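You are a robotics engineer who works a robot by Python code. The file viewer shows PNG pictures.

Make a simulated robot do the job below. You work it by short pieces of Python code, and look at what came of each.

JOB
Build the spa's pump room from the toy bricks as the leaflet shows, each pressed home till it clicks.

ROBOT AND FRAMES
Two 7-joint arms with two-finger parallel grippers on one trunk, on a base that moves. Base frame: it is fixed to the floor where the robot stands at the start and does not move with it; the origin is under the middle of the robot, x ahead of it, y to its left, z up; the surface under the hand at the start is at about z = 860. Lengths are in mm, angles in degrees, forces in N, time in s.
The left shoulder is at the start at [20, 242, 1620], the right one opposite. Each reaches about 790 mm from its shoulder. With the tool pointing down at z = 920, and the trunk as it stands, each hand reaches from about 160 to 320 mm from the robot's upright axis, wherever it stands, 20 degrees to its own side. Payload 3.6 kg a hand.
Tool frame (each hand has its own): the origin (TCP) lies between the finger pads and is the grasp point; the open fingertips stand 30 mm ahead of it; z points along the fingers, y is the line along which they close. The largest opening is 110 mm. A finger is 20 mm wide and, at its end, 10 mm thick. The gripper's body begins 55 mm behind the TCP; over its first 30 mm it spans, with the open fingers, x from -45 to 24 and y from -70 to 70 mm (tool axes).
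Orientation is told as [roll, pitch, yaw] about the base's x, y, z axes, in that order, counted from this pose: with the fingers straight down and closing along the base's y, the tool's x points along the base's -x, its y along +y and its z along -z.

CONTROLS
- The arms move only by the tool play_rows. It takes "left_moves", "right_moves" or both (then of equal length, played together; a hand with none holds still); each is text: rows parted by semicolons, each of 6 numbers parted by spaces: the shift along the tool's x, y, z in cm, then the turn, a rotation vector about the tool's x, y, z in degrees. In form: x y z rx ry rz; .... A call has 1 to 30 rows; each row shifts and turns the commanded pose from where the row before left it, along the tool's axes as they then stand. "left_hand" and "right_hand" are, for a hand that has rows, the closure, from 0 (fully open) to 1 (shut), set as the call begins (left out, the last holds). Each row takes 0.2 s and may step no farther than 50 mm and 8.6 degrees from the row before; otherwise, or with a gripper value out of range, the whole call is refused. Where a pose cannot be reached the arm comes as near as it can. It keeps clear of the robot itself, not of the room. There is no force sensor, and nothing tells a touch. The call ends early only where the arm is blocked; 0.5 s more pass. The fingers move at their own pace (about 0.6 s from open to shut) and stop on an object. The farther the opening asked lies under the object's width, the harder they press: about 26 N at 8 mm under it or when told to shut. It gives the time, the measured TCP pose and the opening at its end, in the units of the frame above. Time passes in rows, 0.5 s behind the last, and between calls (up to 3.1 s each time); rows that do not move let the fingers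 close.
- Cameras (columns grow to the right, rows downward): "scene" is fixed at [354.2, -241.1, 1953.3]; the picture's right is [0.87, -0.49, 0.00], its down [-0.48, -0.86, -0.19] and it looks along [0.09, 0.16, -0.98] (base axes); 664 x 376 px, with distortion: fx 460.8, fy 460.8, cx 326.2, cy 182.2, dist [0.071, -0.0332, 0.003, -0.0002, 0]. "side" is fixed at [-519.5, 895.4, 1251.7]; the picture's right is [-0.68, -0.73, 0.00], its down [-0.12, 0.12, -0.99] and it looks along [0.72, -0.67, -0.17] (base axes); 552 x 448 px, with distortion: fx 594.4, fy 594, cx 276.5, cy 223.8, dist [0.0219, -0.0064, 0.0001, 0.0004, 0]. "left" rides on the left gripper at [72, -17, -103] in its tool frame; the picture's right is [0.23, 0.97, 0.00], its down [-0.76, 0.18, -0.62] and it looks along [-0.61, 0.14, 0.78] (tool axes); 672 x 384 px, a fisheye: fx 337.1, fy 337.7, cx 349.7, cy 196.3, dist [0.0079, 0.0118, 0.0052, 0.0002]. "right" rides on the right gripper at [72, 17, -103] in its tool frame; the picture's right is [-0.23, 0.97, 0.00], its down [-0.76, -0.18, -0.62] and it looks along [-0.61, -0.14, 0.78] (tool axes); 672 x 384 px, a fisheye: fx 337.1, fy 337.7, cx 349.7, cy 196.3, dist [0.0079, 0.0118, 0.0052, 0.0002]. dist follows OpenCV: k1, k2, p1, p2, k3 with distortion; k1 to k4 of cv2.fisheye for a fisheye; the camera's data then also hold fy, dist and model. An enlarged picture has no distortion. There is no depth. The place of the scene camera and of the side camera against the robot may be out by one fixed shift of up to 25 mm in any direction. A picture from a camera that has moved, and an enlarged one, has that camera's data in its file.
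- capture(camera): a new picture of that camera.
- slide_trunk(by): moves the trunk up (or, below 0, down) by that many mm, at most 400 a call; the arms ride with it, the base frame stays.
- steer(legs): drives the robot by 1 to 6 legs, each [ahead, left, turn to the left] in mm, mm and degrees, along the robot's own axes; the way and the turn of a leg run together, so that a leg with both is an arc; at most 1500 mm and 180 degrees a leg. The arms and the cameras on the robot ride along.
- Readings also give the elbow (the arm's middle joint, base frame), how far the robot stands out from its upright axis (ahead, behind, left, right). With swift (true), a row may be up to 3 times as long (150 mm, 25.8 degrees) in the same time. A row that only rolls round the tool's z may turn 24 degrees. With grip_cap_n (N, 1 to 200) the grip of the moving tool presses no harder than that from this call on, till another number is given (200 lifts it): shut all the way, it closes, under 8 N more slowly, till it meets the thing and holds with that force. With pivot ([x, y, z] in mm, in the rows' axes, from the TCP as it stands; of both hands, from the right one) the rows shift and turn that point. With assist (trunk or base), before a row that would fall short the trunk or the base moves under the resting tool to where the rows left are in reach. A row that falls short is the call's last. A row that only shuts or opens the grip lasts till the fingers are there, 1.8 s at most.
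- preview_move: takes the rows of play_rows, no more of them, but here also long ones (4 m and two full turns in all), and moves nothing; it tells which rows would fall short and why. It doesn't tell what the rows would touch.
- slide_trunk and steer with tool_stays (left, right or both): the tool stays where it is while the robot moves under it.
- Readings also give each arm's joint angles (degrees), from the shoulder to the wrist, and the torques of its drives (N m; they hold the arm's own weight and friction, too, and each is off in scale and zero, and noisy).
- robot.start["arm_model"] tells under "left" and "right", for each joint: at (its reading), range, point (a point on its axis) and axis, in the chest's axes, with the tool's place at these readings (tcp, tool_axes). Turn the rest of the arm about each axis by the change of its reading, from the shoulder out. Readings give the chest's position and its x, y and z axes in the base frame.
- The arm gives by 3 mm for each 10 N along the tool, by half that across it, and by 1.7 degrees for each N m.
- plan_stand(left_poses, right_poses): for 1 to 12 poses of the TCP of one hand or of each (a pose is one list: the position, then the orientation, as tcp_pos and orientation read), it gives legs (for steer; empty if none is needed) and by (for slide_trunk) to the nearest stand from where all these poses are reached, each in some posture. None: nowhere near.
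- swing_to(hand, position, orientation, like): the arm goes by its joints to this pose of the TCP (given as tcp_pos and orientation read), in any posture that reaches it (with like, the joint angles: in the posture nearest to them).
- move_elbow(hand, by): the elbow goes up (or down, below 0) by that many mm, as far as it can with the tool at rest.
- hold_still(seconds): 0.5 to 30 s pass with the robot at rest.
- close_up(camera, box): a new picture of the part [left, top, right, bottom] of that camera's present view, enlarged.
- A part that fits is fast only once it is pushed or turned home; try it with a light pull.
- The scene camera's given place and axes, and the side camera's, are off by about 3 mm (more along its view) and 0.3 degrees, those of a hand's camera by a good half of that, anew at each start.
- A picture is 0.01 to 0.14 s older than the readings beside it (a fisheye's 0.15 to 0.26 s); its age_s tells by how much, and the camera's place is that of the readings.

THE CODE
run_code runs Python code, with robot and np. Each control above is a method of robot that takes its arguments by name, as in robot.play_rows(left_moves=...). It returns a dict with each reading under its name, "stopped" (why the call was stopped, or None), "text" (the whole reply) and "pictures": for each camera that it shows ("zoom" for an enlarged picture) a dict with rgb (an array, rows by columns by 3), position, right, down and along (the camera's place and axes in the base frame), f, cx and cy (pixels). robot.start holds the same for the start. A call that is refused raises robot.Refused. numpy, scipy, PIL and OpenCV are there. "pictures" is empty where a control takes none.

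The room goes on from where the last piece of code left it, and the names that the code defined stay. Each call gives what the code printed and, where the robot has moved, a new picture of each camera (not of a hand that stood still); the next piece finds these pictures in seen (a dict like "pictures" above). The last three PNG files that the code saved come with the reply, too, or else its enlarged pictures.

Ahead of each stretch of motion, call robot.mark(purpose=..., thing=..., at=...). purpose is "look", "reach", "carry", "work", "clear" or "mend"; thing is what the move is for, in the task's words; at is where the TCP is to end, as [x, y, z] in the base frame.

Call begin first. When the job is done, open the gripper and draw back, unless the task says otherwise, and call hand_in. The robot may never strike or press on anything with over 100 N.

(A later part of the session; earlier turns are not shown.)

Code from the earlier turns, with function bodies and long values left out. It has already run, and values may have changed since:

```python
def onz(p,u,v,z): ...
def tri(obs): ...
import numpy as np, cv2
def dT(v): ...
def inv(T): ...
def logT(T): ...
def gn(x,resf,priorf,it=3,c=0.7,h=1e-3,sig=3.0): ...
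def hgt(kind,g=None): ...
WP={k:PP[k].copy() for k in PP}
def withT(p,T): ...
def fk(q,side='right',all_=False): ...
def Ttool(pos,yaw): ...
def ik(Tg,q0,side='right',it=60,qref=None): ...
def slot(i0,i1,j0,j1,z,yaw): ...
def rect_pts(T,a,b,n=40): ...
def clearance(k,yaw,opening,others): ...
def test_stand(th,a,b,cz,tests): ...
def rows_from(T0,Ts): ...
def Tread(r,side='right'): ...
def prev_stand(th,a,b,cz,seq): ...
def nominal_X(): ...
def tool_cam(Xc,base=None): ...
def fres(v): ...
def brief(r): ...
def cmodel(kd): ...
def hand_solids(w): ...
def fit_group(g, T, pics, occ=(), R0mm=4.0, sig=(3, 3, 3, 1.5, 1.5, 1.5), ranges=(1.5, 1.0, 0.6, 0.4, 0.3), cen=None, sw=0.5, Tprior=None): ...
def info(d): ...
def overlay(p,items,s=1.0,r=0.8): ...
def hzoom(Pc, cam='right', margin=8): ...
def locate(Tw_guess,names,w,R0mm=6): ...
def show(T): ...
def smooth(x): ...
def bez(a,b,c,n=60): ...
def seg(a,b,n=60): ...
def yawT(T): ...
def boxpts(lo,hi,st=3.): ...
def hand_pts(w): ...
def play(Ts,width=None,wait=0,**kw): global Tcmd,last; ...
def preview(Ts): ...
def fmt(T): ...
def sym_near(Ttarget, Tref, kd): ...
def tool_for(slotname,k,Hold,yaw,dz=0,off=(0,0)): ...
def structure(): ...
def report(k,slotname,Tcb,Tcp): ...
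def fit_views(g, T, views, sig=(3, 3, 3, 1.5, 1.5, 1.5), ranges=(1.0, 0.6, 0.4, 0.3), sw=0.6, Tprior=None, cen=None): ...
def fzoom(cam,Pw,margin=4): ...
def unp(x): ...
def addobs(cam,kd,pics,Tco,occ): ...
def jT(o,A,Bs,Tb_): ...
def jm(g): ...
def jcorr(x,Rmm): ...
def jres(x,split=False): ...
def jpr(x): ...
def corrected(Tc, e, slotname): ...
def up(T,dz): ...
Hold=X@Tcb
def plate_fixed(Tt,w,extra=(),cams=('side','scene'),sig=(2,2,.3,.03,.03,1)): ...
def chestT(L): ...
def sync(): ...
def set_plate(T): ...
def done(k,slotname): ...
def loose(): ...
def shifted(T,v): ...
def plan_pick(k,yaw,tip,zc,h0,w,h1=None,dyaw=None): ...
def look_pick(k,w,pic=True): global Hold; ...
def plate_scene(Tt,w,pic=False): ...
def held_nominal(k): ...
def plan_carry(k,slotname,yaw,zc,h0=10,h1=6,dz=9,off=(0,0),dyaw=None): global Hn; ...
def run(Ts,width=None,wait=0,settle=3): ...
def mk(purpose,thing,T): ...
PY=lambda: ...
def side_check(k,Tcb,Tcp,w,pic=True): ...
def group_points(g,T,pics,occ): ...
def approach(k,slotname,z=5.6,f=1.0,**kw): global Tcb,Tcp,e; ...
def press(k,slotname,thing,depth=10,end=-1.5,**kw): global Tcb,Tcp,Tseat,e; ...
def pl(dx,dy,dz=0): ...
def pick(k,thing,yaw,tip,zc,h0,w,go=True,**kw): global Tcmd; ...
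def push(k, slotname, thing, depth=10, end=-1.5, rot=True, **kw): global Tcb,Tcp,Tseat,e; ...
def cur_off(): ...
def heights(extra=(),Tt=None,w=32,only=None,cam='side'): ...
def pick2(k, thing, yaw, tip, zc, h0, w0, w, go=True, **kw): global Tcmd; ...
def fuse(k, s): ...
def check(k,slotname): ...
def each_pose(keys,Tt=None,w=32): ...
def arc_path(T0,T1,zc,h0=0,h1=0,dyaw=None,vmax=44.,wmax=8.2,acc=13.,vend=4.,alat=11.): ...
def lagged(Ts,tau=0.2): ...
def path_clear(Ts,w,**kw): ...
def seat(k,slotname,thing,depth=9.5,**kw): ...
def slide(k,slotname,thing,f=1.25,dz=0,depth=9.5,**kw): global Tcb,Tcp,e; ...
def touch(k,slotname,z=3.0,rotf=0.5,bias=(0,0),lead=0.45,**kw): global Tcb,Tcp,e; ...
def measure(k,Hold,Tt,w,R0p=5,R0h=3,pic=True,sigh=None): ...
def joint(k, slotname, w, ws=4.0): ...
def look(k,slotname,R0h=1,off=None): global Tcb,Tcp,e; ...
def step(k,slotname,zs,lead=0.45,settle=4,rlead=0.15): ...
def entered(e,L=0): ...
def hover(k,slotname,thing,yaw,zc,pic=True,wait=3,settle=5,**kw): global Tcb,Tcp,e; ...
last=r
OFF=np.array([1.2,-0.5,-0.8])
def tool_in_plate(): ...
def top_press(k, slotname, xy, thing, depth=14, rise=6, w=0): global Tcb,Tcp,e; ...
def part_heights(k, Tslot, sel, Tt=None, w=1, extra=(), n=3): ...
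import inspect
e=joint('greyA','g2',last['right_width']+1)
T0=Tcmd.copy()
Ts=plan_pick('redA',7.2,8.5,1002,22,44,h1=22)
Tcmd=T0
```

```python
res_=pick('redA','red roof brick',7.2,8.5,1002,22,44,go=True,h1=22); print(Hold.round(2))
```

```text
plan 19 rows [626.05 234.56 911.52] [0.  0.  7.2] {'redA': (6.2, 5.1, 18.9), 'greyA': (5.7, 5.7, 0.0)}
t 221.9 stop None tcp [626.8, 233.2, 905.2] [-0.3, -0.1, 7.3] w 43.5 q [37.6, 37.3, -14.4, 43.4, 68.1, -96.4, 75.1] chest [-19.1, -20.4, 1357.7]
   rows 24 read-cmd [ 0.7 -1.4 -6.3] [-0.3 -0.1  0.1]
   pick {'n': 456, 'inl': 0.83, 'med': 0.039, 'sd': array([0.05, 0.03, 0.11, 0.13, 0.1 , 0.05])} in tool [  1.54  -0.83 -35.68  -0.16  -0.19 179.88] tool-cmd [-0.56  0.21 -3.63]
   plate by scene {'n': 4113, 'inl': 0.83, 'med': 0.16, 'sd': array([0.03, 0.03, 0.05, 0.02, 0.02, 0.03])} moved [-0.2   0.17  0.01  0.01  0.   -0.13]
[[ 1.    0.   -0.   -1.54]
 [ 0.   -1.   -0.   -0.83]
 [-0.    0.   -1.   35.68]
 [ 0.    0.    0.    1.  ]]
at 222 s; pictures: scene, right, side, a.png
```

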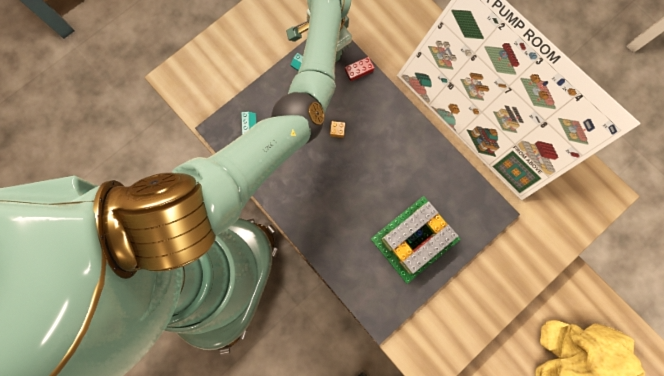

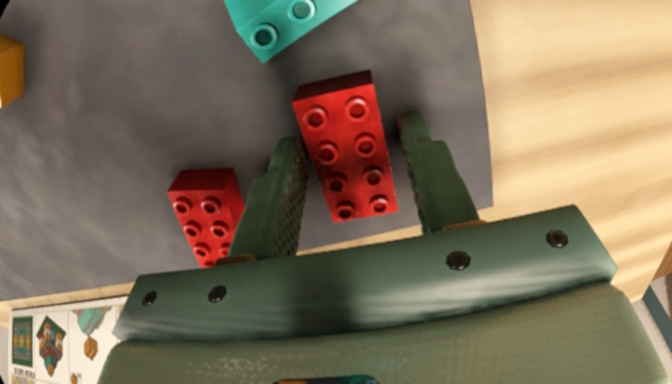

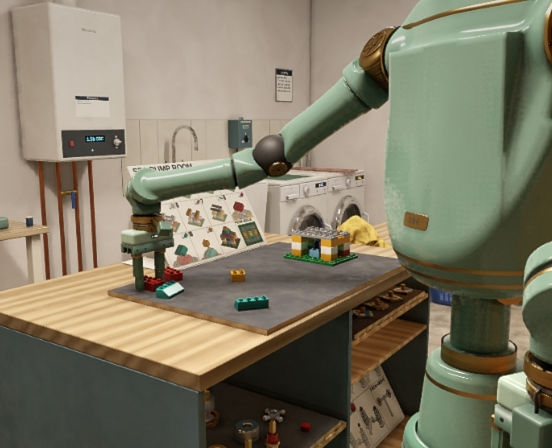

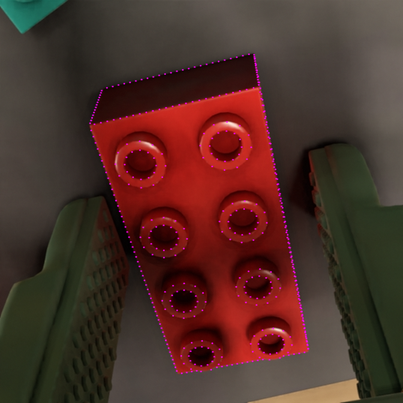

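```python
set_plate(res_[0])
Ts=plan_carry('redA','r3',PY()+90,1015,h0=28,h1=12,dz=7.5)
print(np.array([np.r_[T[:3,3],yawT(T)] for T in Ts]).round(1)); print(preview(Ts))
```

```text
plan 19 rows [ 586.23 -264.44  986.6 ] [ 0.    0.   99.37] w 32 {'greyB': (3.4, 3.8, 22.0), 'greyA': (3.4, 3.8, 22.0), 'longA': (10.4, 10.8, 22.0), 'win': (10.4, 10.8, 22.0)}
[[ 626.1  234.6  924.5    7.2]
 [ 626.   233.9  948.9    7.7]
 [ 625.3  225.2  971.2    9.7]
 [ 623.7  205.1  989.8   12.8]
 [ 620.9  169.9 1004.4   18.4]
 [ 617.5  126.8 1012.2   25.9]
 [ 614.1   84.3 1014.8   34.1]
 [ 610.9   44.2 1015.    42.3]
 [ 607.8    5.4 1015.    50.4]
 [ 604.7  -33.2 1015.    58.6]
 [ 601.6  -72.3 1015.    66.8]
 [ 598.3 -113.1 1015.    75. ]
 [ 594.9 -156.3 1015.    83.1]
 [ 591.7 -195.8 1015.    89.7]
 [ 589.2 -226.8 1015.    94.3]
 [ 587.4 -249.6 1012.9   97.3]
 [ 586.4 -262.2 1005.8   98.8]
 [ 586.2 -264.4  994.6   99.4]
 [ 586.2 -264.4  986.6   99.4]]
True
at 222 s; pictures: scene, side
```

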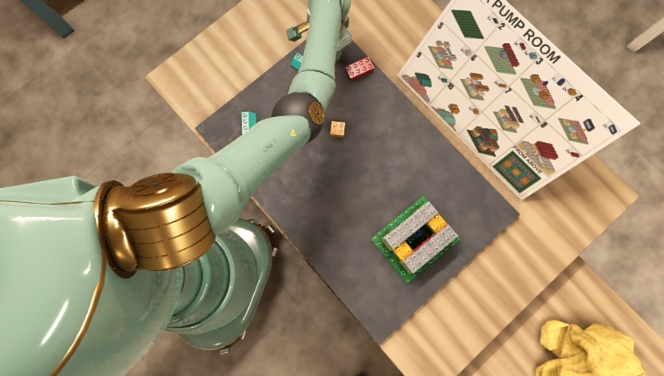

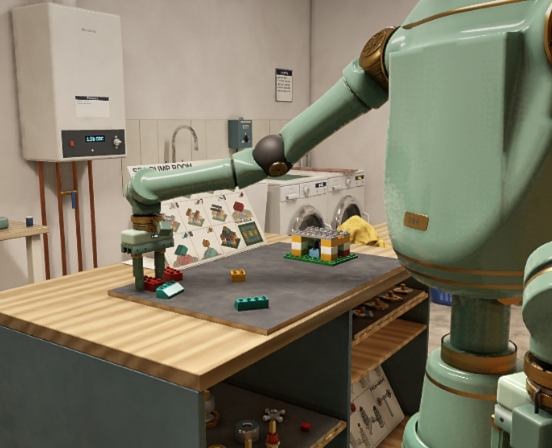

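```python
hover('redA','r3','red roof brick',PY()+90,1015,h0=28,h1=12,dz=8,wait=3)
```

```text
plan 19 rows [ 586.23 -264.44  987.1 ] [ 0.    0.   99.37] w 32 {'greyB': (3.9, 4.3, 22.0), 'greyA': (3.9, 4.3, 22.0), 'longA': (10.9, 11.2, 22.0), 'win': (10.9, 11.3, 22.0)}
t 227.7 stop None tcp [588.6, -266.0, 983.9] [0.1, -0.1, 99.2] w 30.8 q [-41.4, 24.1, 74.7, 93.6, 90.7, -121.8, -45.7] chest [-18.8, -21.3, 1356.0]
   rows 27 read-cmd [ 2.4 -1.6 -3.2] [ 0.1  -0.1  -0.17]
   held {'n': 351, 'inl': 0.76, 'med': 0.049, 'sd': array([0.04, 0.03, 0.09, 0.13, 0.08, 0.06])} 
   plate {'n': 2432, 'inl': 0.85, 'med': 0.06, 'sd': array([0.01, 0.01, 0.03, 0.01, 0.03, 0.01])}
   piece - slot (plate axes) [-0.28  0.36  7.53 -0.14  0.32 -0.23] | in tool [  1.98  -0.09 -36.06  -0.16  -0.48 179.83] | tool [ 587.21 -265.26  986.2 ] [ 0.16 -0.33 99.32] tool-cmd [ 0.97 -0.82 -0.9 ]
   joint [-0.23  0.41  7.43 -0.1   0.18 -0.21] {'n': [352, 307], 'med': [0.052, 0.139], 'sd': array([0.03, 0.03, 0.04, 0.13, 0.08, 0.06])}
   side camera sees the piece shifted right -0.08, down 0.12 [0.134] [0.14] [308]
at 228 s; pictures: scene, right, side, a.png
```

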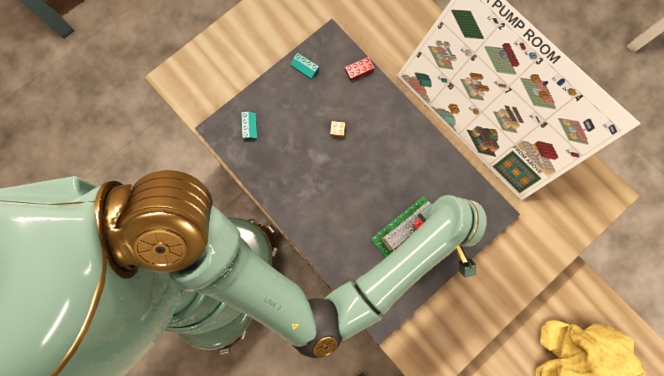

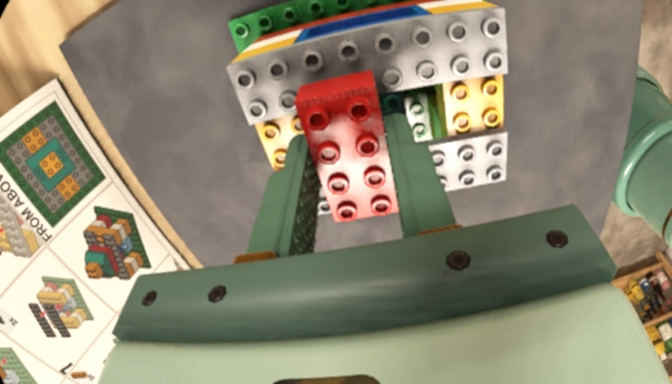

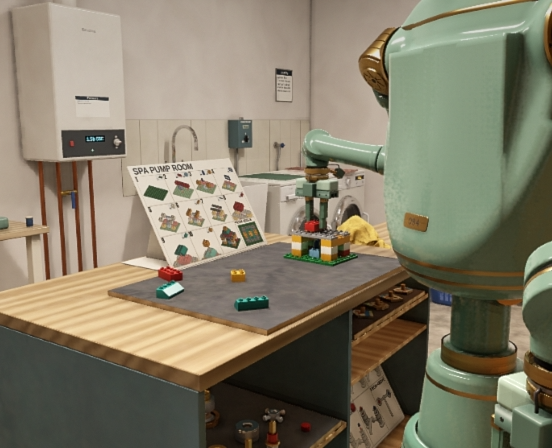

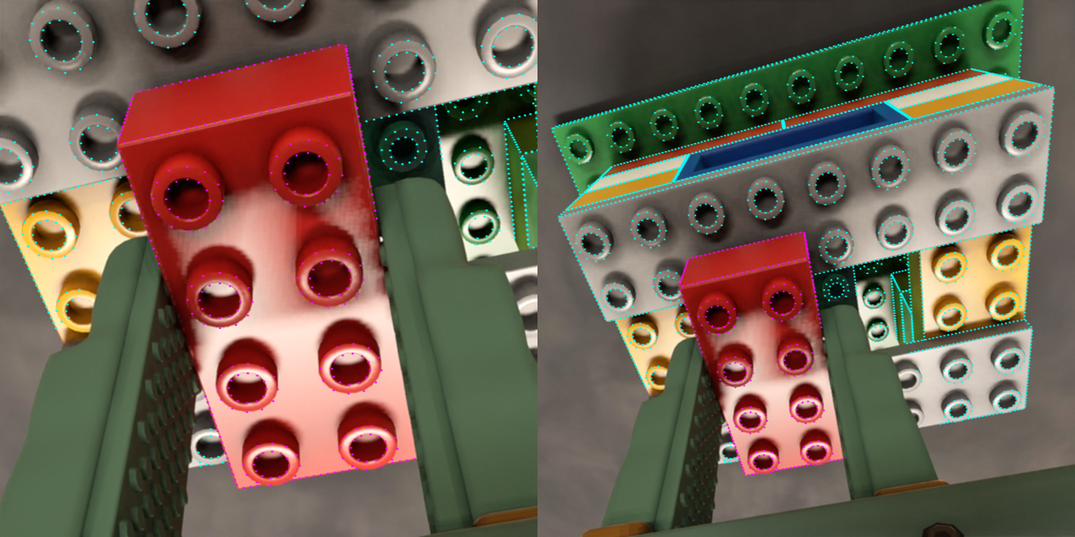

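```python
step('redA','r3',[6.0,4.9,3.8,3.0],lead=0.45,settle=3); print(entered(e,24))
```

```text
t 229.2 stop None tcp [588.1, -265.6, 981.2] [-0.1, 0.1, 99.3] w 30.8 q [-40.9, 24.0, 74.4, 93.2, 89.7, -121.1, -46.5] chest [-19.3, -20.9, 1356.0]
   rows 7 read-cmd [ 1.7 -1.  -1.5] [-0.1   0.1  -0.14]
   held {'n': 351, 'inl': 0.77, 'med': 0.045, 'sd': array([0.04, 0.03, 0.09, 0.13, 0.08, 0.06])} 
   plate {'n': 2446, 'inl': 0.86, 'med': 0.062, 'sd': array([0.01, 0.01, 0.03, 0.01, 0.03, 0.01])}
   piece - slot (plate axes) [ 0.38  0.96  4.18 -0.22  0.13 -0.2 ] | in tool [  2.01  -0.13 -36.08  -0.17  -0.43 179.78] | tool [ 587.59 -264.54  982.87] [-0.04 -0.21 99.4 ] tool-cmd [1.23 0.07 0.2 ]
   joint [ 0.39  1.05  4.04 -0.13  0.   -0.15] {'n': [352, 308], 'med': [0.064, 0.118], 'sd': array([0.03, 0.03, 0.04, 0.13, 0.08, 0.06])}
False
at 229 s; pictures: scene, right, side, 947_zoom.png, 948_zoom.png, 949_zoom.png
```

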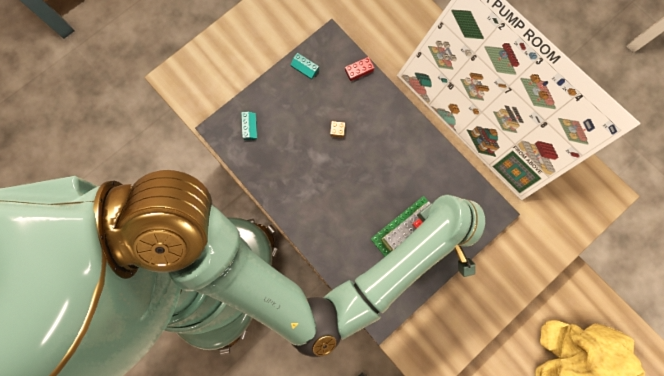

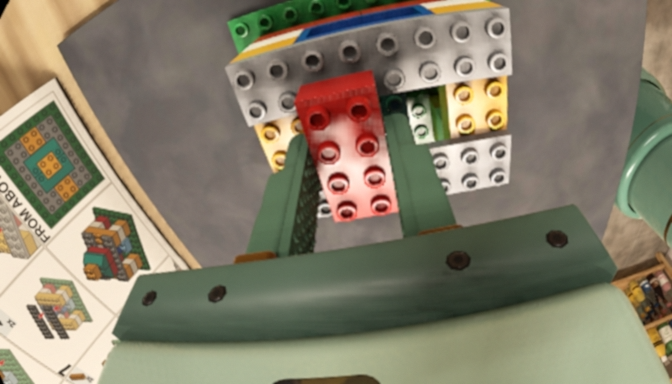

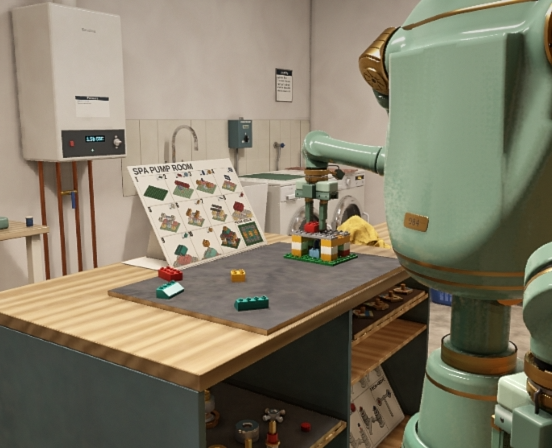

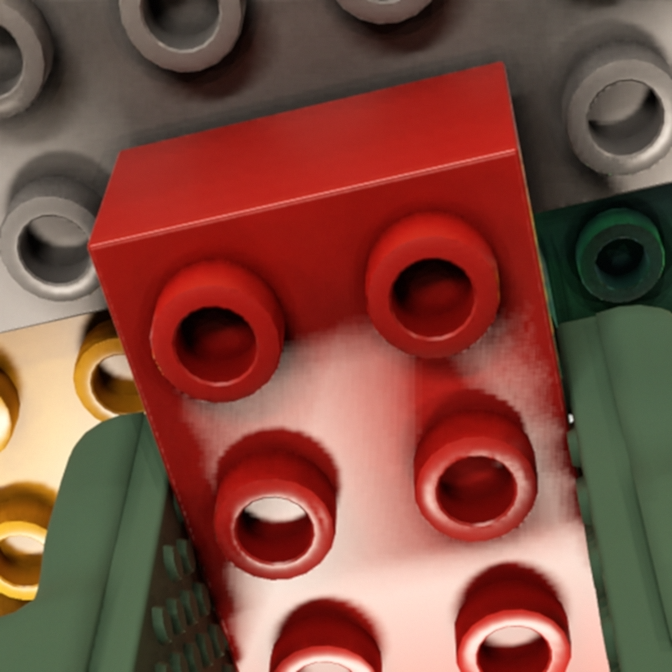

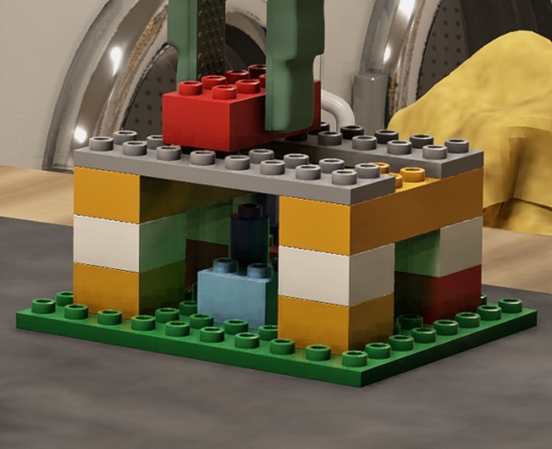

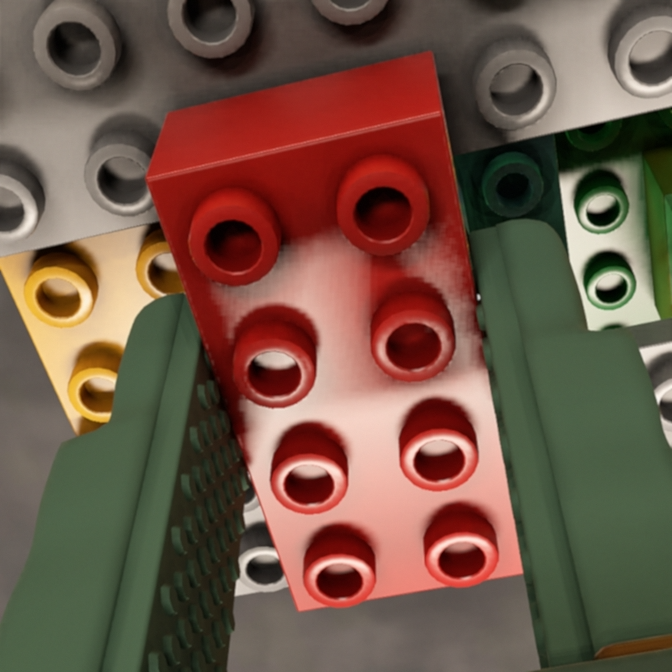

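```python
def nudge(k,slotname,f=1.1,dz=0):
    T0=Tcmd.copy();off=cur_off()
    Tn=corrected(T0,np.r_[f*e[:2],0,0,0,e[5]*0.7],slotname)
    run([up(T0@dT(logT(inv(T0)@Tn)*0.5),dz/2),up(Tn,dz)],None,settle=3);look(k,slotname,off=off)
nudge('redA','r3',1.1); print(entered(e,24))
```

```text
t 230.3 stop None tcp [588.5, -266.2, 979.9] [-0.1, 0.0, 99.8] w 30.8 q [-40.8, 23.9, 74.5, 92.9, 89.5, -120.9, -47.2] chest [-19.3, -21.1, 1356.0]
   rows 5 read-cmd [ 2.4 -0.4 -2.8] [-0.1   0.    0.26]
   held {'n': 351, 'inl': 0.77, 'med': 0.043, 'sd': array([0.04, 0.03, 0.09, 0.13, 0.08, 0.06])} 
   plate {'n': 2427, 'inl': 0.86, 'med': 0.063, 'sd': array([0.01, 0.01, 0.03, 0.01, 0.03, 0.01])}
   piece - slot (plate axes) [-0.03 -0.05  3.38 -0.18  0.12  0.09] | in tool [  1.98  -0.1  -35.98  -0.16  -0.43 179.77] | tool [ 587.4  -265.6   981.98] [-0.04 -0.25 99.7 ] tool-cmd [ 1.26  0.21 -0.69]
   joint [-0.01  0.08  3.13 -0.07 -0.    0.16] {'n': [352, 297], 'med': [0.062, 0.14], 'sd': array([0.03, 0.03, 0.04, 0.14, 0.08, 0.06])}
True
at 230 s; pictures: scene, side, 958_zoom.png, 959_zoom.png, 960_zoom.png
```

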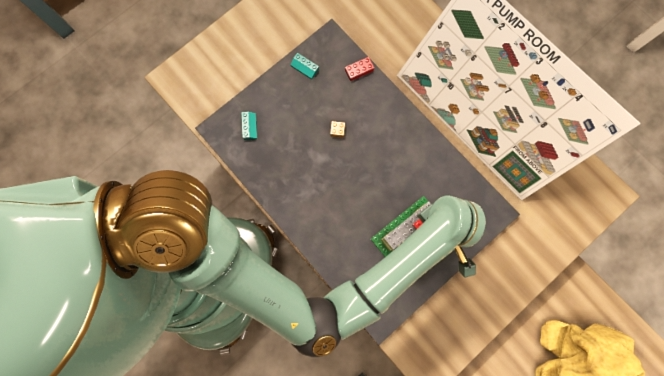

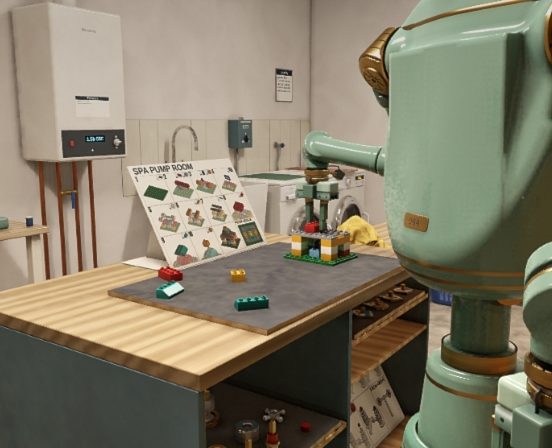

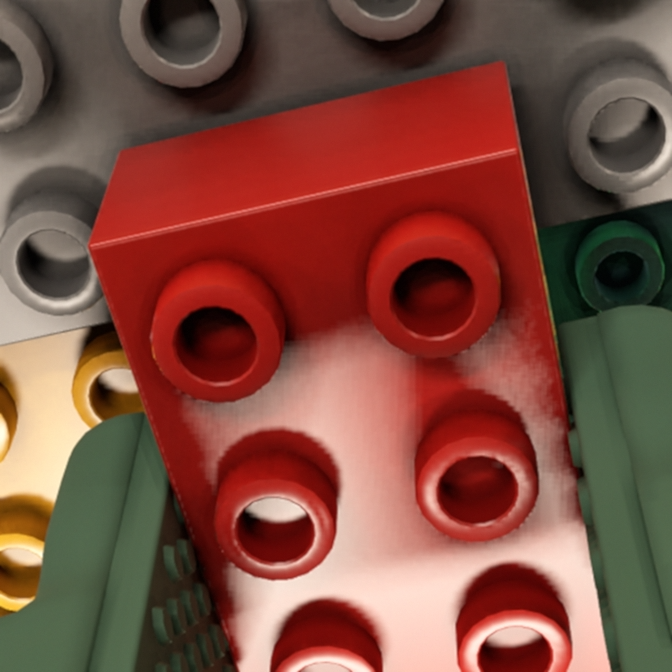

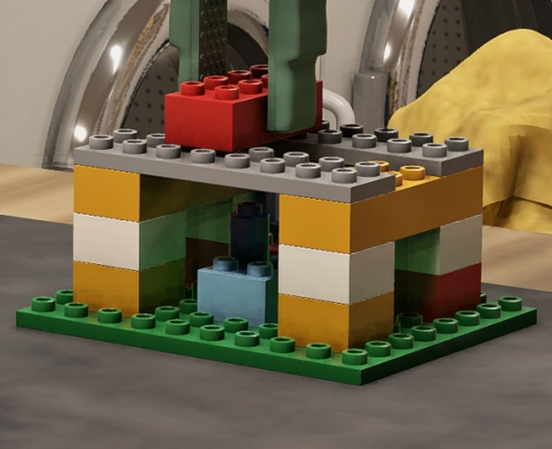

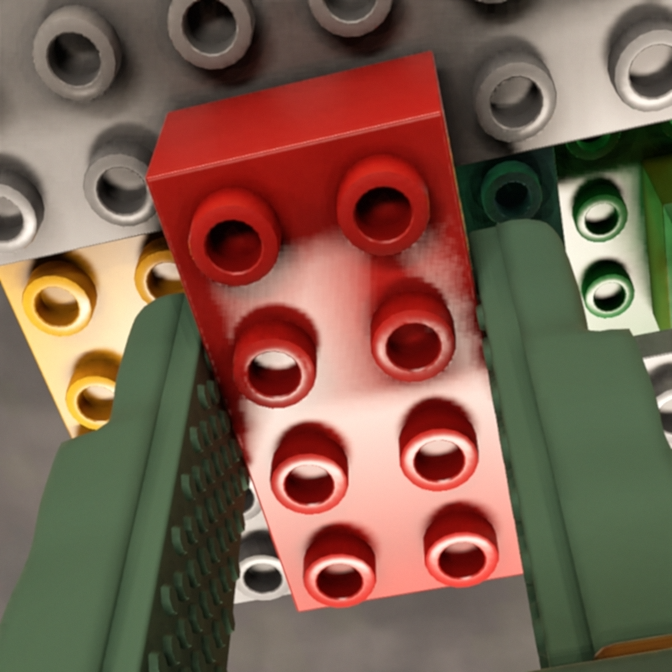

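```python
push('redA','r3','red roof brick',depth=10,pic=False); e=joint('redA','r3',last['right_width']+1); _=check('redA','r3')
```

```text
t 232.4 stop None tcp [589.0, -265.4, 976.6] [-0.3, -0.2, 99.9] w 30.8 q [-39.6, 23.5, 74.6, 92.3, 88.2, -120.8, -48.3] chest [-19.3, -21.4, 1357.4]
   rows 10 read-cmd [ 2.9  0.5 -1.4] [-0.3  -0.14  0.36]
   torques [-5.17, 8.69, 4.4, 3.42, -0.34, 0.05, -0.06]
   held {'n': 351, 'inl': 0.75, 'med': 0.044, 'sd': array([0.04, 0.03, 0.09, 0.13, 0.08, 0.06])} 
   plate {'n': 2426, 'inl': 0.86, 'med': 0.063, 'sd': array([0.01, 0.01, 0.03, 0.01, 0.03, 0.01])}
   piece - slot (plate axes) [-0.04 -0.01 -0.01 -0.06  0.12  0.07] | in tool [  2.05  -0.09 -36.1   -0.31  -0.36 179.79] | tool [ 587.32 -265.68  978.7 ] [-0.19 -0.31 99.66] tool-cmd [1.18 0.17 0.66]
   side camera sees the piece shifted right -0.03, down 0.14 [0.129] [0.138] [243]
   joint [ 0.04  0.05 -0.12  0.02 -0.18  0.1 ] {'n': [315, 242], 'med': [0.067, 0.126], 'sd': array([0.04, 0.03, 0.05, 0.16, 0.1 , 0.07])}
   heights {'plate': (-0.02, 781), 'lb': (-0.15, 119), 'redD': (0.07, 7), 'redC': (-0.0, 24), 'rnd': (-0.06, 100), 'orA': (0.37, 44), 'orC': (0.29, 49), 'win': None, 'whD': (-0.19, 40), 'whC': (0.26, 61), 'whA': None, 'whB': (0.26, 65), 'longB': (-0.04, 161), 'longA': (0.02, 79), 'greyB': (-0.06, 311), 'greyA': (-0.07, 552), 'redA': (-0.16, 243)}
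at 232 s; pictures: scene, right, side, b.png
```

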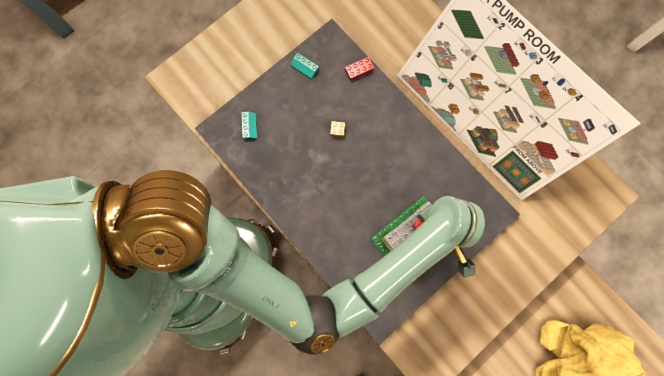

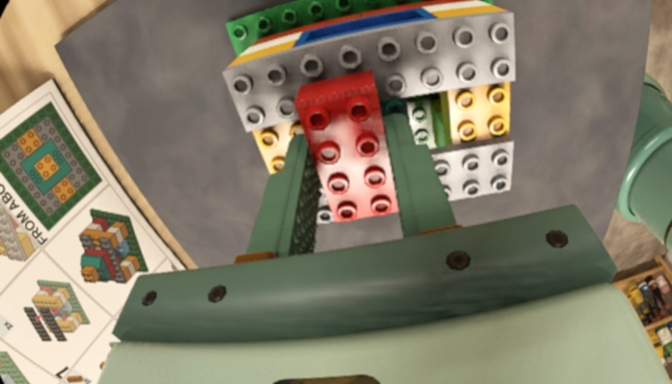

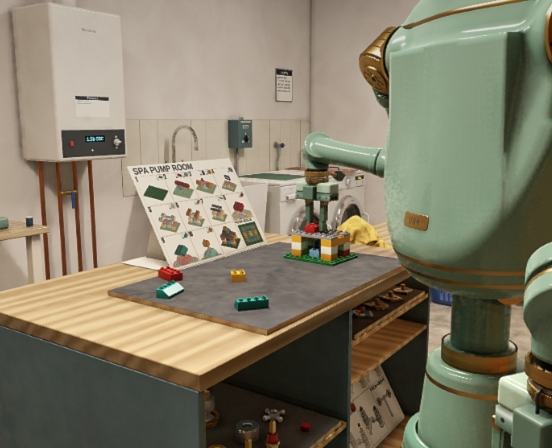

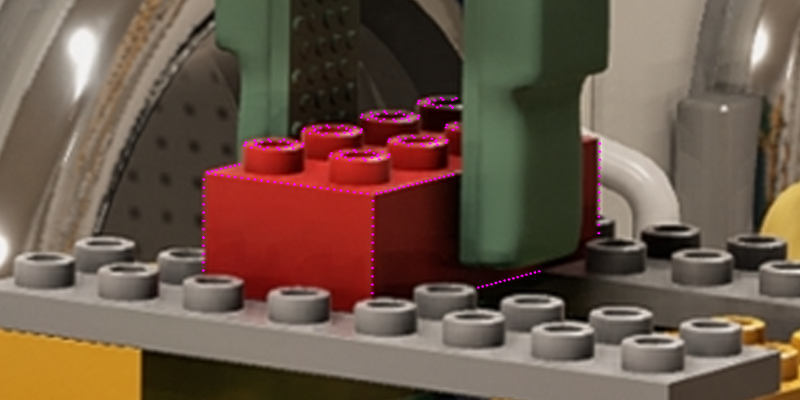

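```python
done('redA','r3')
T0=Tcmd.copy();Tcmd=up(T0,1.0);Ts=plan_pick('redB',85.6,11,1018,28,77,h1=22);Tcmd=T0
print(np.array([np.r_[T[:3,3],yawT(T)] for T in Ts]).round(1)); print(preview(Ts))
```

```text
plan 18 rows [664.93 155.75 914.02] [ 0.   0.  85.6] {'greyB': (6.4, 6.4, 0.0), 'greyA': (10.7, 10.7, 0.0), 'longA': (7.9, 7.9, 0.0), 'redB': (6.7, 6.6, 18.2), 'longB': (8.3, 8.3, 0.0)}
[[ 586.1 -265.9  991.8   99.5]
 [ 586.1 -265.9 1006.5   99.5]
 [ 587.  -261.2 1014.6   99.4]
 [ 590.4 -243.2 1018.    99. ]
 [ 596.2 -211.8 1018.    98.2]
 [ 604.  -170.2 1018.    97. ]
 [ 612.  -127.5 1018.    95.5]
 [ 620.   -84.8 1018.    94. ]
 [ 628.   -42.1 1018.    92.4]
 [ 635.9    0.6 1017.7   90.8]
 [ 643.9   43.1 1014.6   89.3]
 [ 651.7   84.8 1006.9   87.9]
 [ 658.   118.8  993.8   86.9]
 [ 662.2  141.3  976.1   86.2]
 [ 664.4  153.1  954.8   85.8]
 [ 664.9  155.7  936.8   85.6]
 [ 664.9  155.7  921.7   85.6]
 [ 664.9  155.7  914.    85.6]]
True
at 232 s; pictures: scene, side
```

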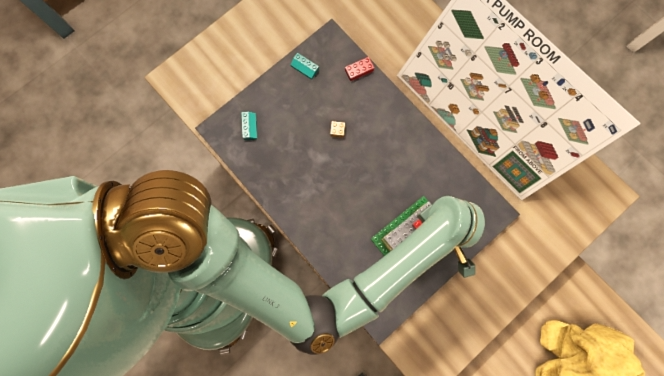

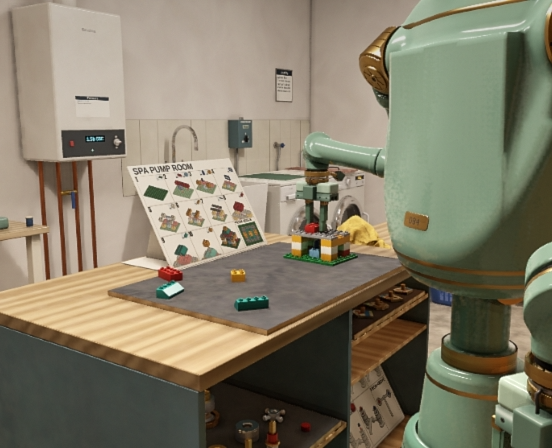

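```python
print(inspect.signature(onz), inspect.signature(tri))
ps=robot.capture(camera='scene')['pictures']['scene']; pd=robot.capture(camera='side')['pictures']['side']
for a,b in [((397,75),(167,268.5)),((523,199),(264,241)),((640,123),(229.5,158.5))]:
    try: print(onz(ps,a,866).round(0))
    except Exception as ex: print(ex)
try:
    print(tri([(ps,(640,123)),(pd,(229.5,158.5))]))
except Exception as ex: print('tri',ex)
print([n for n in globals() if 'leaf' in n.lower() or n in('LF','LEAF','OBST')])
```

```text
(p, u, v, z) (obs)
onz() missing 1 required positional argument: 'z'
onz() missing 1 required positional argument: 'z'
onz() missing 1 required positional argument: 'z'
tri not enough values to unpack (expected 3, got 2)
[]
at 232 s; pictures: none, as the robot has not moved
```

```python
for a in [(397,75),(523,199),(332,19),(519,214)]:
    print(a,np.round(onz(ps,a[0],a[1],866)))
print(tri([(ps,640,123),(pd,229.5,158.5)]))
print(tri([(ps,397,75),(pd,167,268.5)]))
print(tri([(ps,523,199),(pd,264,241)]))
```

```text
(397, 75) [743.  90. 866.]
(523, 199) [ 840. -323.  866.]
(332, 19) [675. 302. 866.]
(519, 214) [ 812. -348.  866.]
(array([ 976.64 , -287.612, 1135.834]), [1.4183247484126142, 1.41832474841233])
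(array([743.382,  92.977, 879.538]), [7.948623196429464, 7.948623196429565])
(array([ 837.198, -317.921,  882.24 ]), [5.307447754543592, 5.307447754543573])
at 232 s; pictures: none, as the robot has not moved
```

```python
res_=pick('redB','second red roof brick',85.6,11,1018,28,77,go=True,h1=22); print(Hold.round(2))
```

```text
plan 18 rows [664.93 155.75 914.02] [ 0.   0.  85.6] {'greyB': (6.4, 6.4, 0.0), 'greyA': (10.7, 10.7, 0.0), 'longA': (7.9, 7.9, 0.0), 'redB': (6.7, 6.6, 18.2), 'longB': (8.3, 8.3, 0.0)}
t 237.6 stop None tcp [667.8, 155.2, 910.0] [0.1, 0.2, 85.6] w 76.4 q [27.1, 43.7, -3.5, 48.9, 71.2, -98.5, -9.4] chest [-18.1, -21.7, 1357.8]
   rows 23 read-cmd [ 2.9 -0.5 -4. ] [0.1 0.2 0. ]
   pick {'n': 423, 'inl': 0.84, 'med': 0.021, 'sd': array([0.03, 0.05, 0.09, 0.11, 0.18, 0.1 ])} in tool [ -0.89  -0.44 -39.89  -0.03   0.1   89.76] tool-cmd [ 0.9   0.43 -1.91]
   plate by scene {'n': 4163, 'inl': 0.83, 'med': 0.164, 'sd': array([0.03, 0.03, 0.05, 0.02, 0.02, 0.03])} moved [ 0.27 -0.21  0.01  0.01  0.    0.15]
[[-0.    1.    0.    0.89]
 [ 1.    0.    0.   -0.44]
 [ 0.    0.   -1.   39.89]
 [ 0.    0.    0.    1.  ]]
at 238 s; pictures: scene, right, side, a.png
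```

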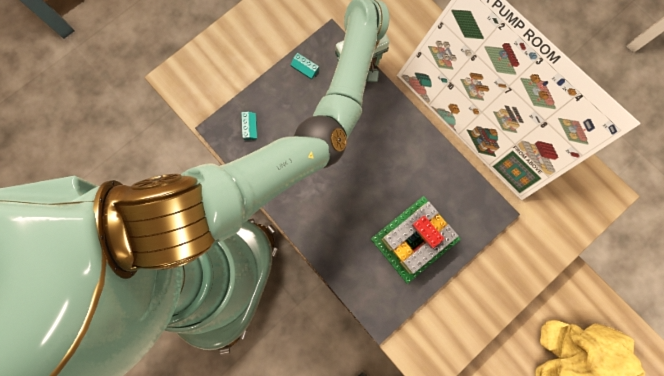

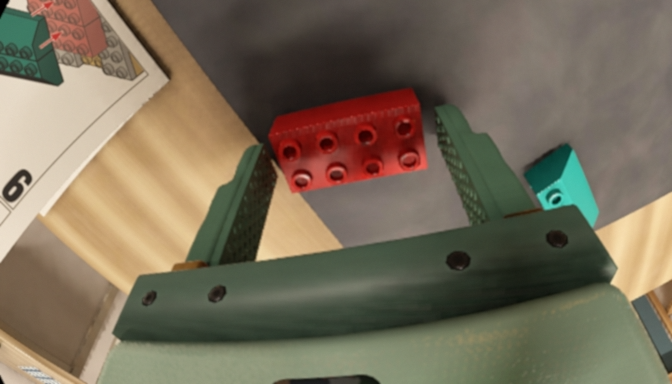

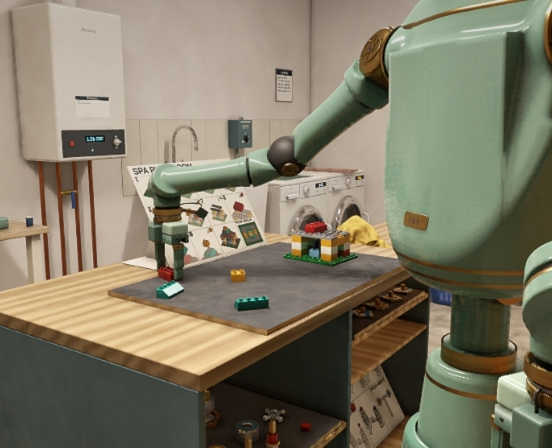

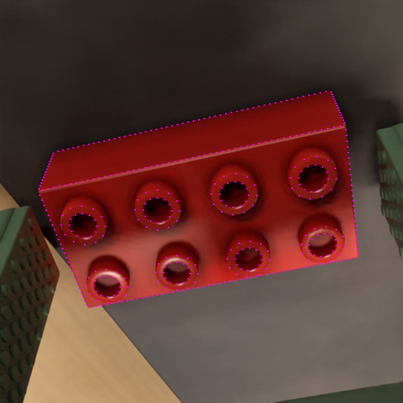

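```python
set_plate(res_[0])
Ts=plan_carry('redB','r4',PY(),1034,h0=15,h1=28,dz=8,off=(-3.5,0))
Pi=inv(WP['plate'])
print(np.array([np.r_[T[:3,3],yawT(T),(Pi@shifted(T,OFF)@Hold)[:3,3]] for T in Ts]).round(1)); print(preview(Ts))
```

```text
plan 18 rows [ 552.15 -268.76  991.31] [0.   0.   9.53] w 64 {'redA': (3.9, 3.3, 17.8), 'greyB': (3.9, 4.4, 21.0), 'greyA': (3.9, 4.4, 21.0), 'win': (10.9, 11.3, 21.0), 'longB': (10.3, 10.8, 21.0)}
[[ 664.9  155.7  926.6   85.6  163.1  399.    13.7]
 [ 664.2  152.9  952.    84.2  161.8  396.3   39.1]
 [ 660.9  140.7  977.4   81.9  156.6  384.8   64.5]
 [ 654.8  117.7  999.1   78.1  146.7  363.1   86.2]
 [ 645.2   81.5 1016.5   72.1  131.1  329.   103.6]
 [ 634.3   40.6 1026.7   64.6  113.5  290.5  113.8]
 [ 623.3   -1.  1031.9   56.6   95.6  251.4  119. ]
 [ 612.5  -41.5 1033.9   48.5   78.2  213.3  121. ]
 [ 601.8  -81.8 1034.    40.4   60.8  175.3  121.1]
 [ 590.8 -123.4 1034.    32.3   42.9  136.2  121.1]
 [ 579.6 -165.5 1034.    24.6   24.8   96.7  121.1]
 [ 569.6 -203.1 1034.    18.4    8.6   61.3  121.1]
 [ 561.7 -232.8 1034.    14.1   -4.1   33.4  121.1]
 [ 556.  -254.4 1032.5   11.4  -13.3   13.1  119.6]
 [ 552.7 -266.5 1026.1   10.   -18.5    1.6  113.2]
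 [ 552.1 -268.8 1014.5    9.5  -19.5   -0.4  101.6]
 [ 552.1 -268.8  998.9    9.5  -19.5   -0.4   86. ]
 [ 552.1 -268.8  991.3    9.5  -19.5   -0.4   78.4]]
True
at 238 s; pictures: scene, side
```

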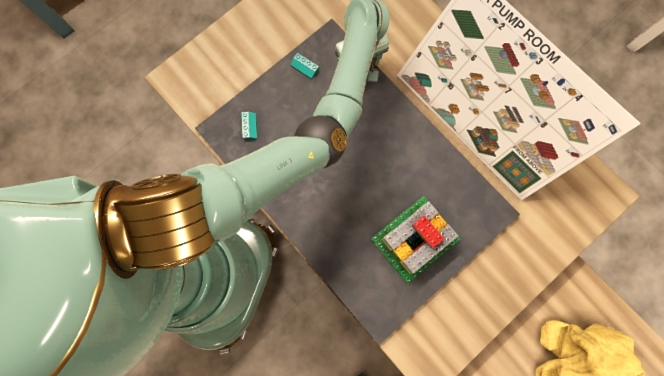

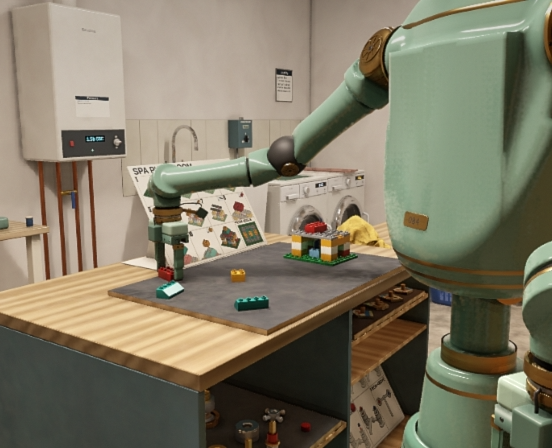

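```python
hover('redB','r4','second red roof brick',PY(),1034,h0=15,h1=28,dz=8,off=(-3.5,0),wait=4)
```

```text
plan 18 rows [ 552.15 -268.76  991.31] [0.   0.   9.53] w 64 {'redA': (3.9, 3.3, 17.8), 'greyB': (3.9, 4.4, 21.0), 'greyA': (3.9, 4.4, 21.0), 'win': (10.9, 11.3, 21.0), 'longB': (10.3, 10.8, 21.0)}
t 243.4 stop None tcp [554.8, -269.2, 987.2] [-0.4, -0.1, 9.7] w 62.3 q [-46.2, 18.7, 74.0, 101.3, 91.9, -119.6, 45.4] chest [-18.2, -21.9, 1357.3]
   rows 27 read-cmd [ 2.7 -0.4 -4.1] [-0.4  -0.1   0.17]
   held {'n': 385, 'inl': 0.89, 'med': 0.033, 'sd': array([0.03, 0.04, 0.09, 0.08, 0.17, 0.09])} 
   plate {'n': 1703, 'inl': 0.81, 'med': 0.068, 'sd': array([0.01, 0.01, 0.04, 0.02, 0.02, 0.01])}
   piece - slot (plate axes) [-3.59  0.79  6.89 -0.36 -0.52  0.13] | in tool [ -0.1   -0.18 -39.32  -0.08   0.16  89.93] | tool [ 551.99 -268.36  988.82] [-0.2  -0.44  9.73] tool-cmd [-0.16  0.4  -2.49]
   joint [-3.5   0.72  6.64 -0.26 -0.54  0.22] {'n': [385, 304], 'med': [0.046, 0.088], 'sd': array([0.05, 0.03, 0.04, 0.11, 0.08, 0.07])}
   side camera sees the piece shifted right 0.01, down 0.22 [0.127] [0.102] [304]
at 243 s; pictures: scene, right, side, a.png
```

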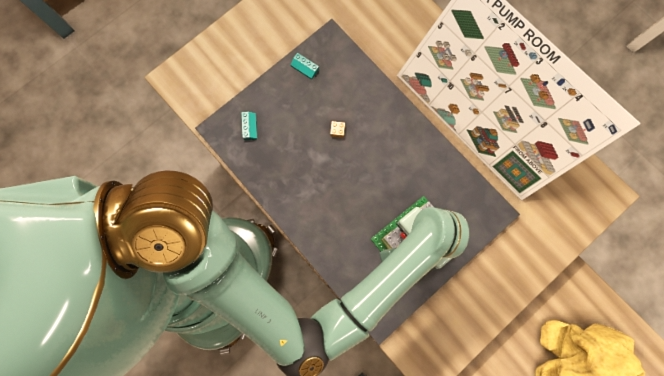

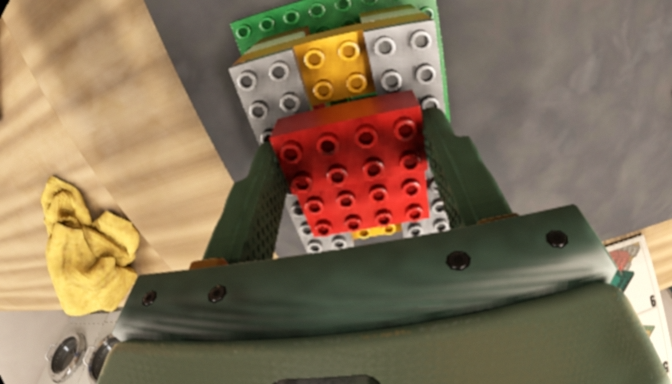

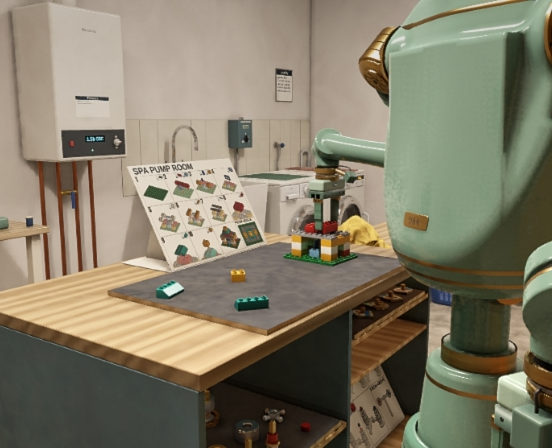

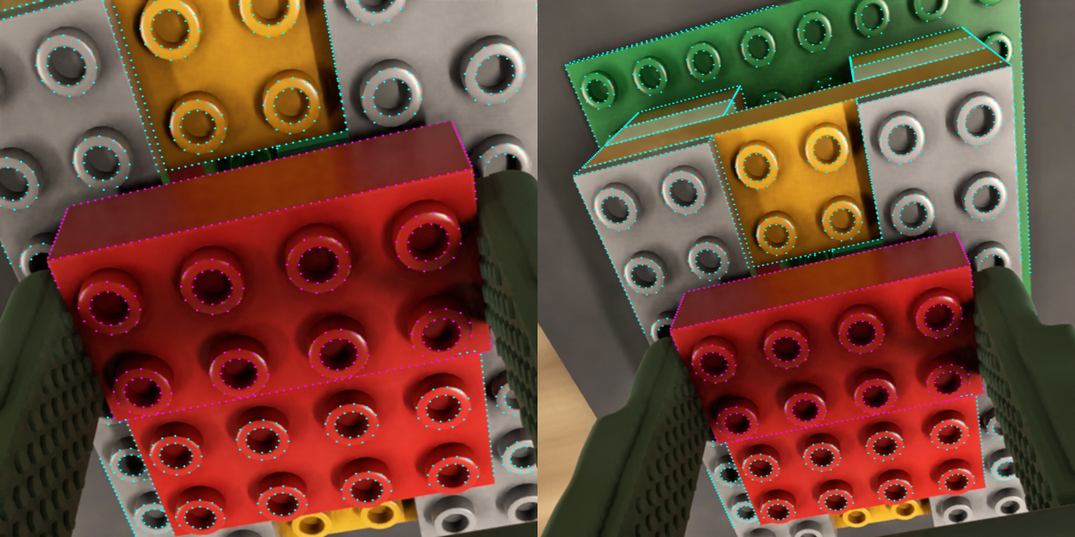

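```python
step('redB','r4',[6.3,5.7,4.9,3.8,3.0],lead=0.4,settle=3); print(entered(e,24))
```

```text
t 245.1 stop None tcp [558.8, -269.6, 985.4] [0.0, 0.4, 9.7] w 62.3 q [-45.2, 19.4, 74.3, 99.8, 92.1, -120.5, 45.1] chest [-18.5, -21.2, 1355.1]
   rows 8 read-cmd [ 3.3 -0.8 -2.3] [-0.01  0.11  0.24]
   held {'n': 385, 'inl': 0.91, 'med': 0.026, 'sd': array([0.03, 0.04, 0.08, 0.07, 0.16, 0.08])} 
   plate {'n': 1730, 'inl': 0.82, 'med': 0.069, 'sd': array([0.01, 0.01, 0.04, 0.02, 0.02, 0.01])}
   piece - slot (plate axes) [ 0.02  0.06  3.75 -0.12 -0.02  0.01] | in tool [ -0.07  -0.22 -39.43  -0.04   0.21  89.9 ] | tool [ 555.98 -268.6   985.8 ] [0.1  0.02 9.64] tool-cmd [ 0.46  0.25 -1.87]
   joint [ 0.05  0.02  3.61 -0.03 -0.07  0.09] {'n': [385, 303], 'med': [0.032, 0.131], 'sd': array([0.04, 0.03, 0.04, 0.11, 0.09, 0.07])}
True
at 245 s; pictures: scene, right, side, 1006_zoom.png, 1007_zoom.png, 1008_zoom.png
```

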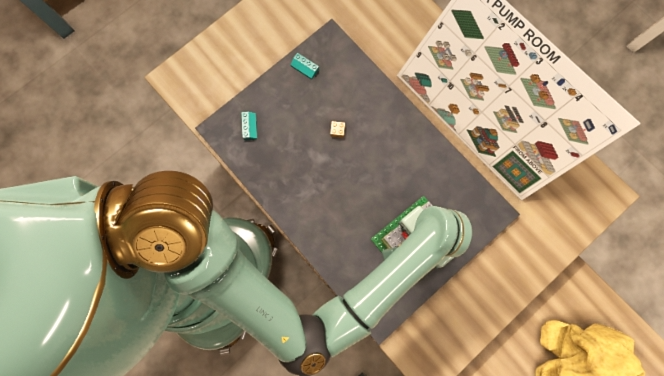

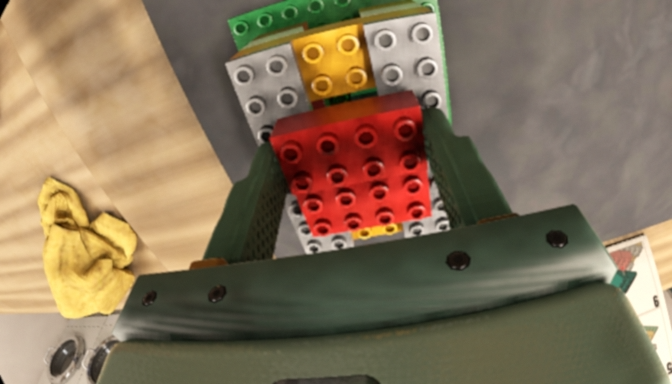

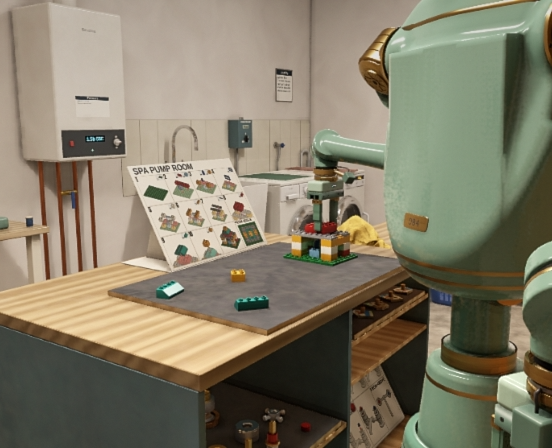

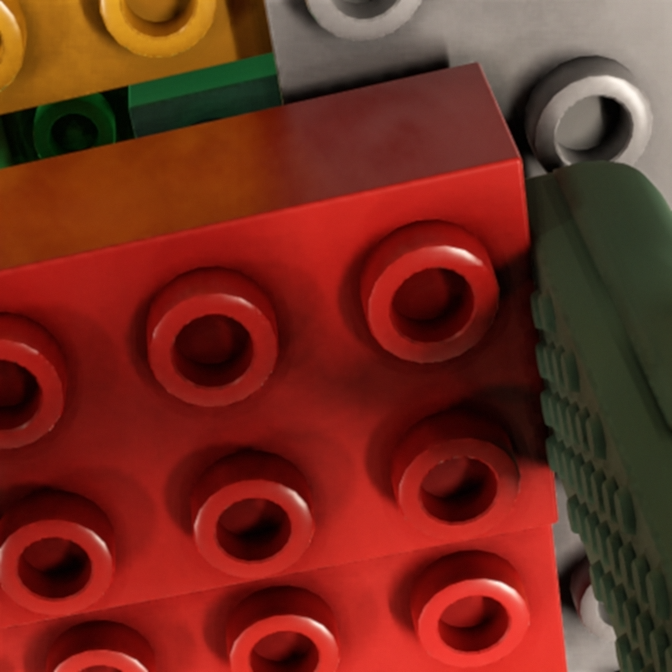

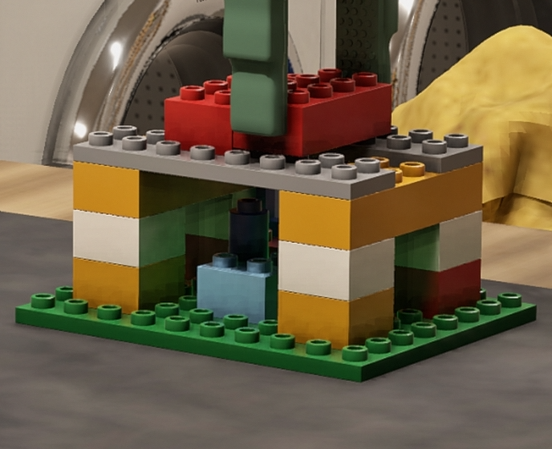

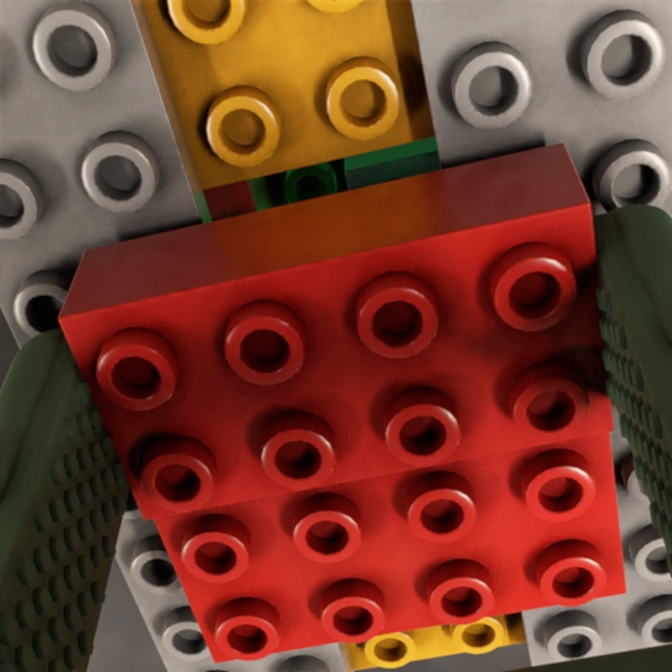

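```python
push('redB','r4','second red roof brick',depth=10,pic=False); e=joint('redB','r4',last['right_width']+1); _=check('redB','r4')
```

```text
t 247.4 stop None tcp [557.9, -270.0, 980.9] [0.0, 0.3, 9.7] w 62.3 q [-44.9, 19.3, 73.9, 99.4, 91.2, -119.6, 44.3] chest [-18.9, -21.1, 1355.0]
   rows 11 read-cmd [ 2.3 -1.1 -1.7] [-0.03 -0.05  0.24]
   torques [-6.14, 6.82, 4.6, 3.77, 0.05, 0.07, -0.03]
   held {'n': 359, 'inl': 0.89, 'med': 0.036, 'sd': array([0.03, 0.04, 0.08, 0.08, 0.17, 0.1 ])} 
   plate {'n': 1665, 'inl': 0.82, 'med': 0.065, 'sd': array([0.01, 0.01, 0.04, 0.02, 0.02, 0.01])}
   piece - slot (plate axes) [ 0.03  0.04 -0.02 -0.09 -0.02 -0.  ] | in tool [ -0.1   -0.22 -39.43   0.08   0.17  89.88] | tool [ 555.95 -268.62  982.03] [ 0.08 -0.1   9.64] tool-cmd [ 0.38  0.23 -0.53]
   side camera sees the piece shifted right 0.08, down 0.14 [0.124] [0.127] [235]
   joint [ 0.1  -0.02 -0.18  0.03 -0.09  0.1 ] {'n': [359, 235], 'med': [0.033, 0.126], 'sd': array([0.05, 0.03, 0.04, 0.11, 0.11, 0.08])}
   heights {'plate': (-0.01, 780), 'lb': (-0.14, 119), 'redD': (0.09, 7), 'redC': (-0.05, 28), 'rnd': (-0.16, 100), 'orA': (0.36, 45), 'orC': (0.31, 49), 'win': None, 'whD': (-0.07, 56), 'whC': (-0.24, 70), 'whA': None, 'whB': (-0.01, 69), 'longB': (-0.09, 138), 'longA': (0.03, 79), 'greyB': (-0.06, 178), 'greyA': (-0.08, 495), 'redA': (-0.08, 114), 'redB': (-0.19, 235)}
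at 247 s; pictures: scene, right, side, b.png
```

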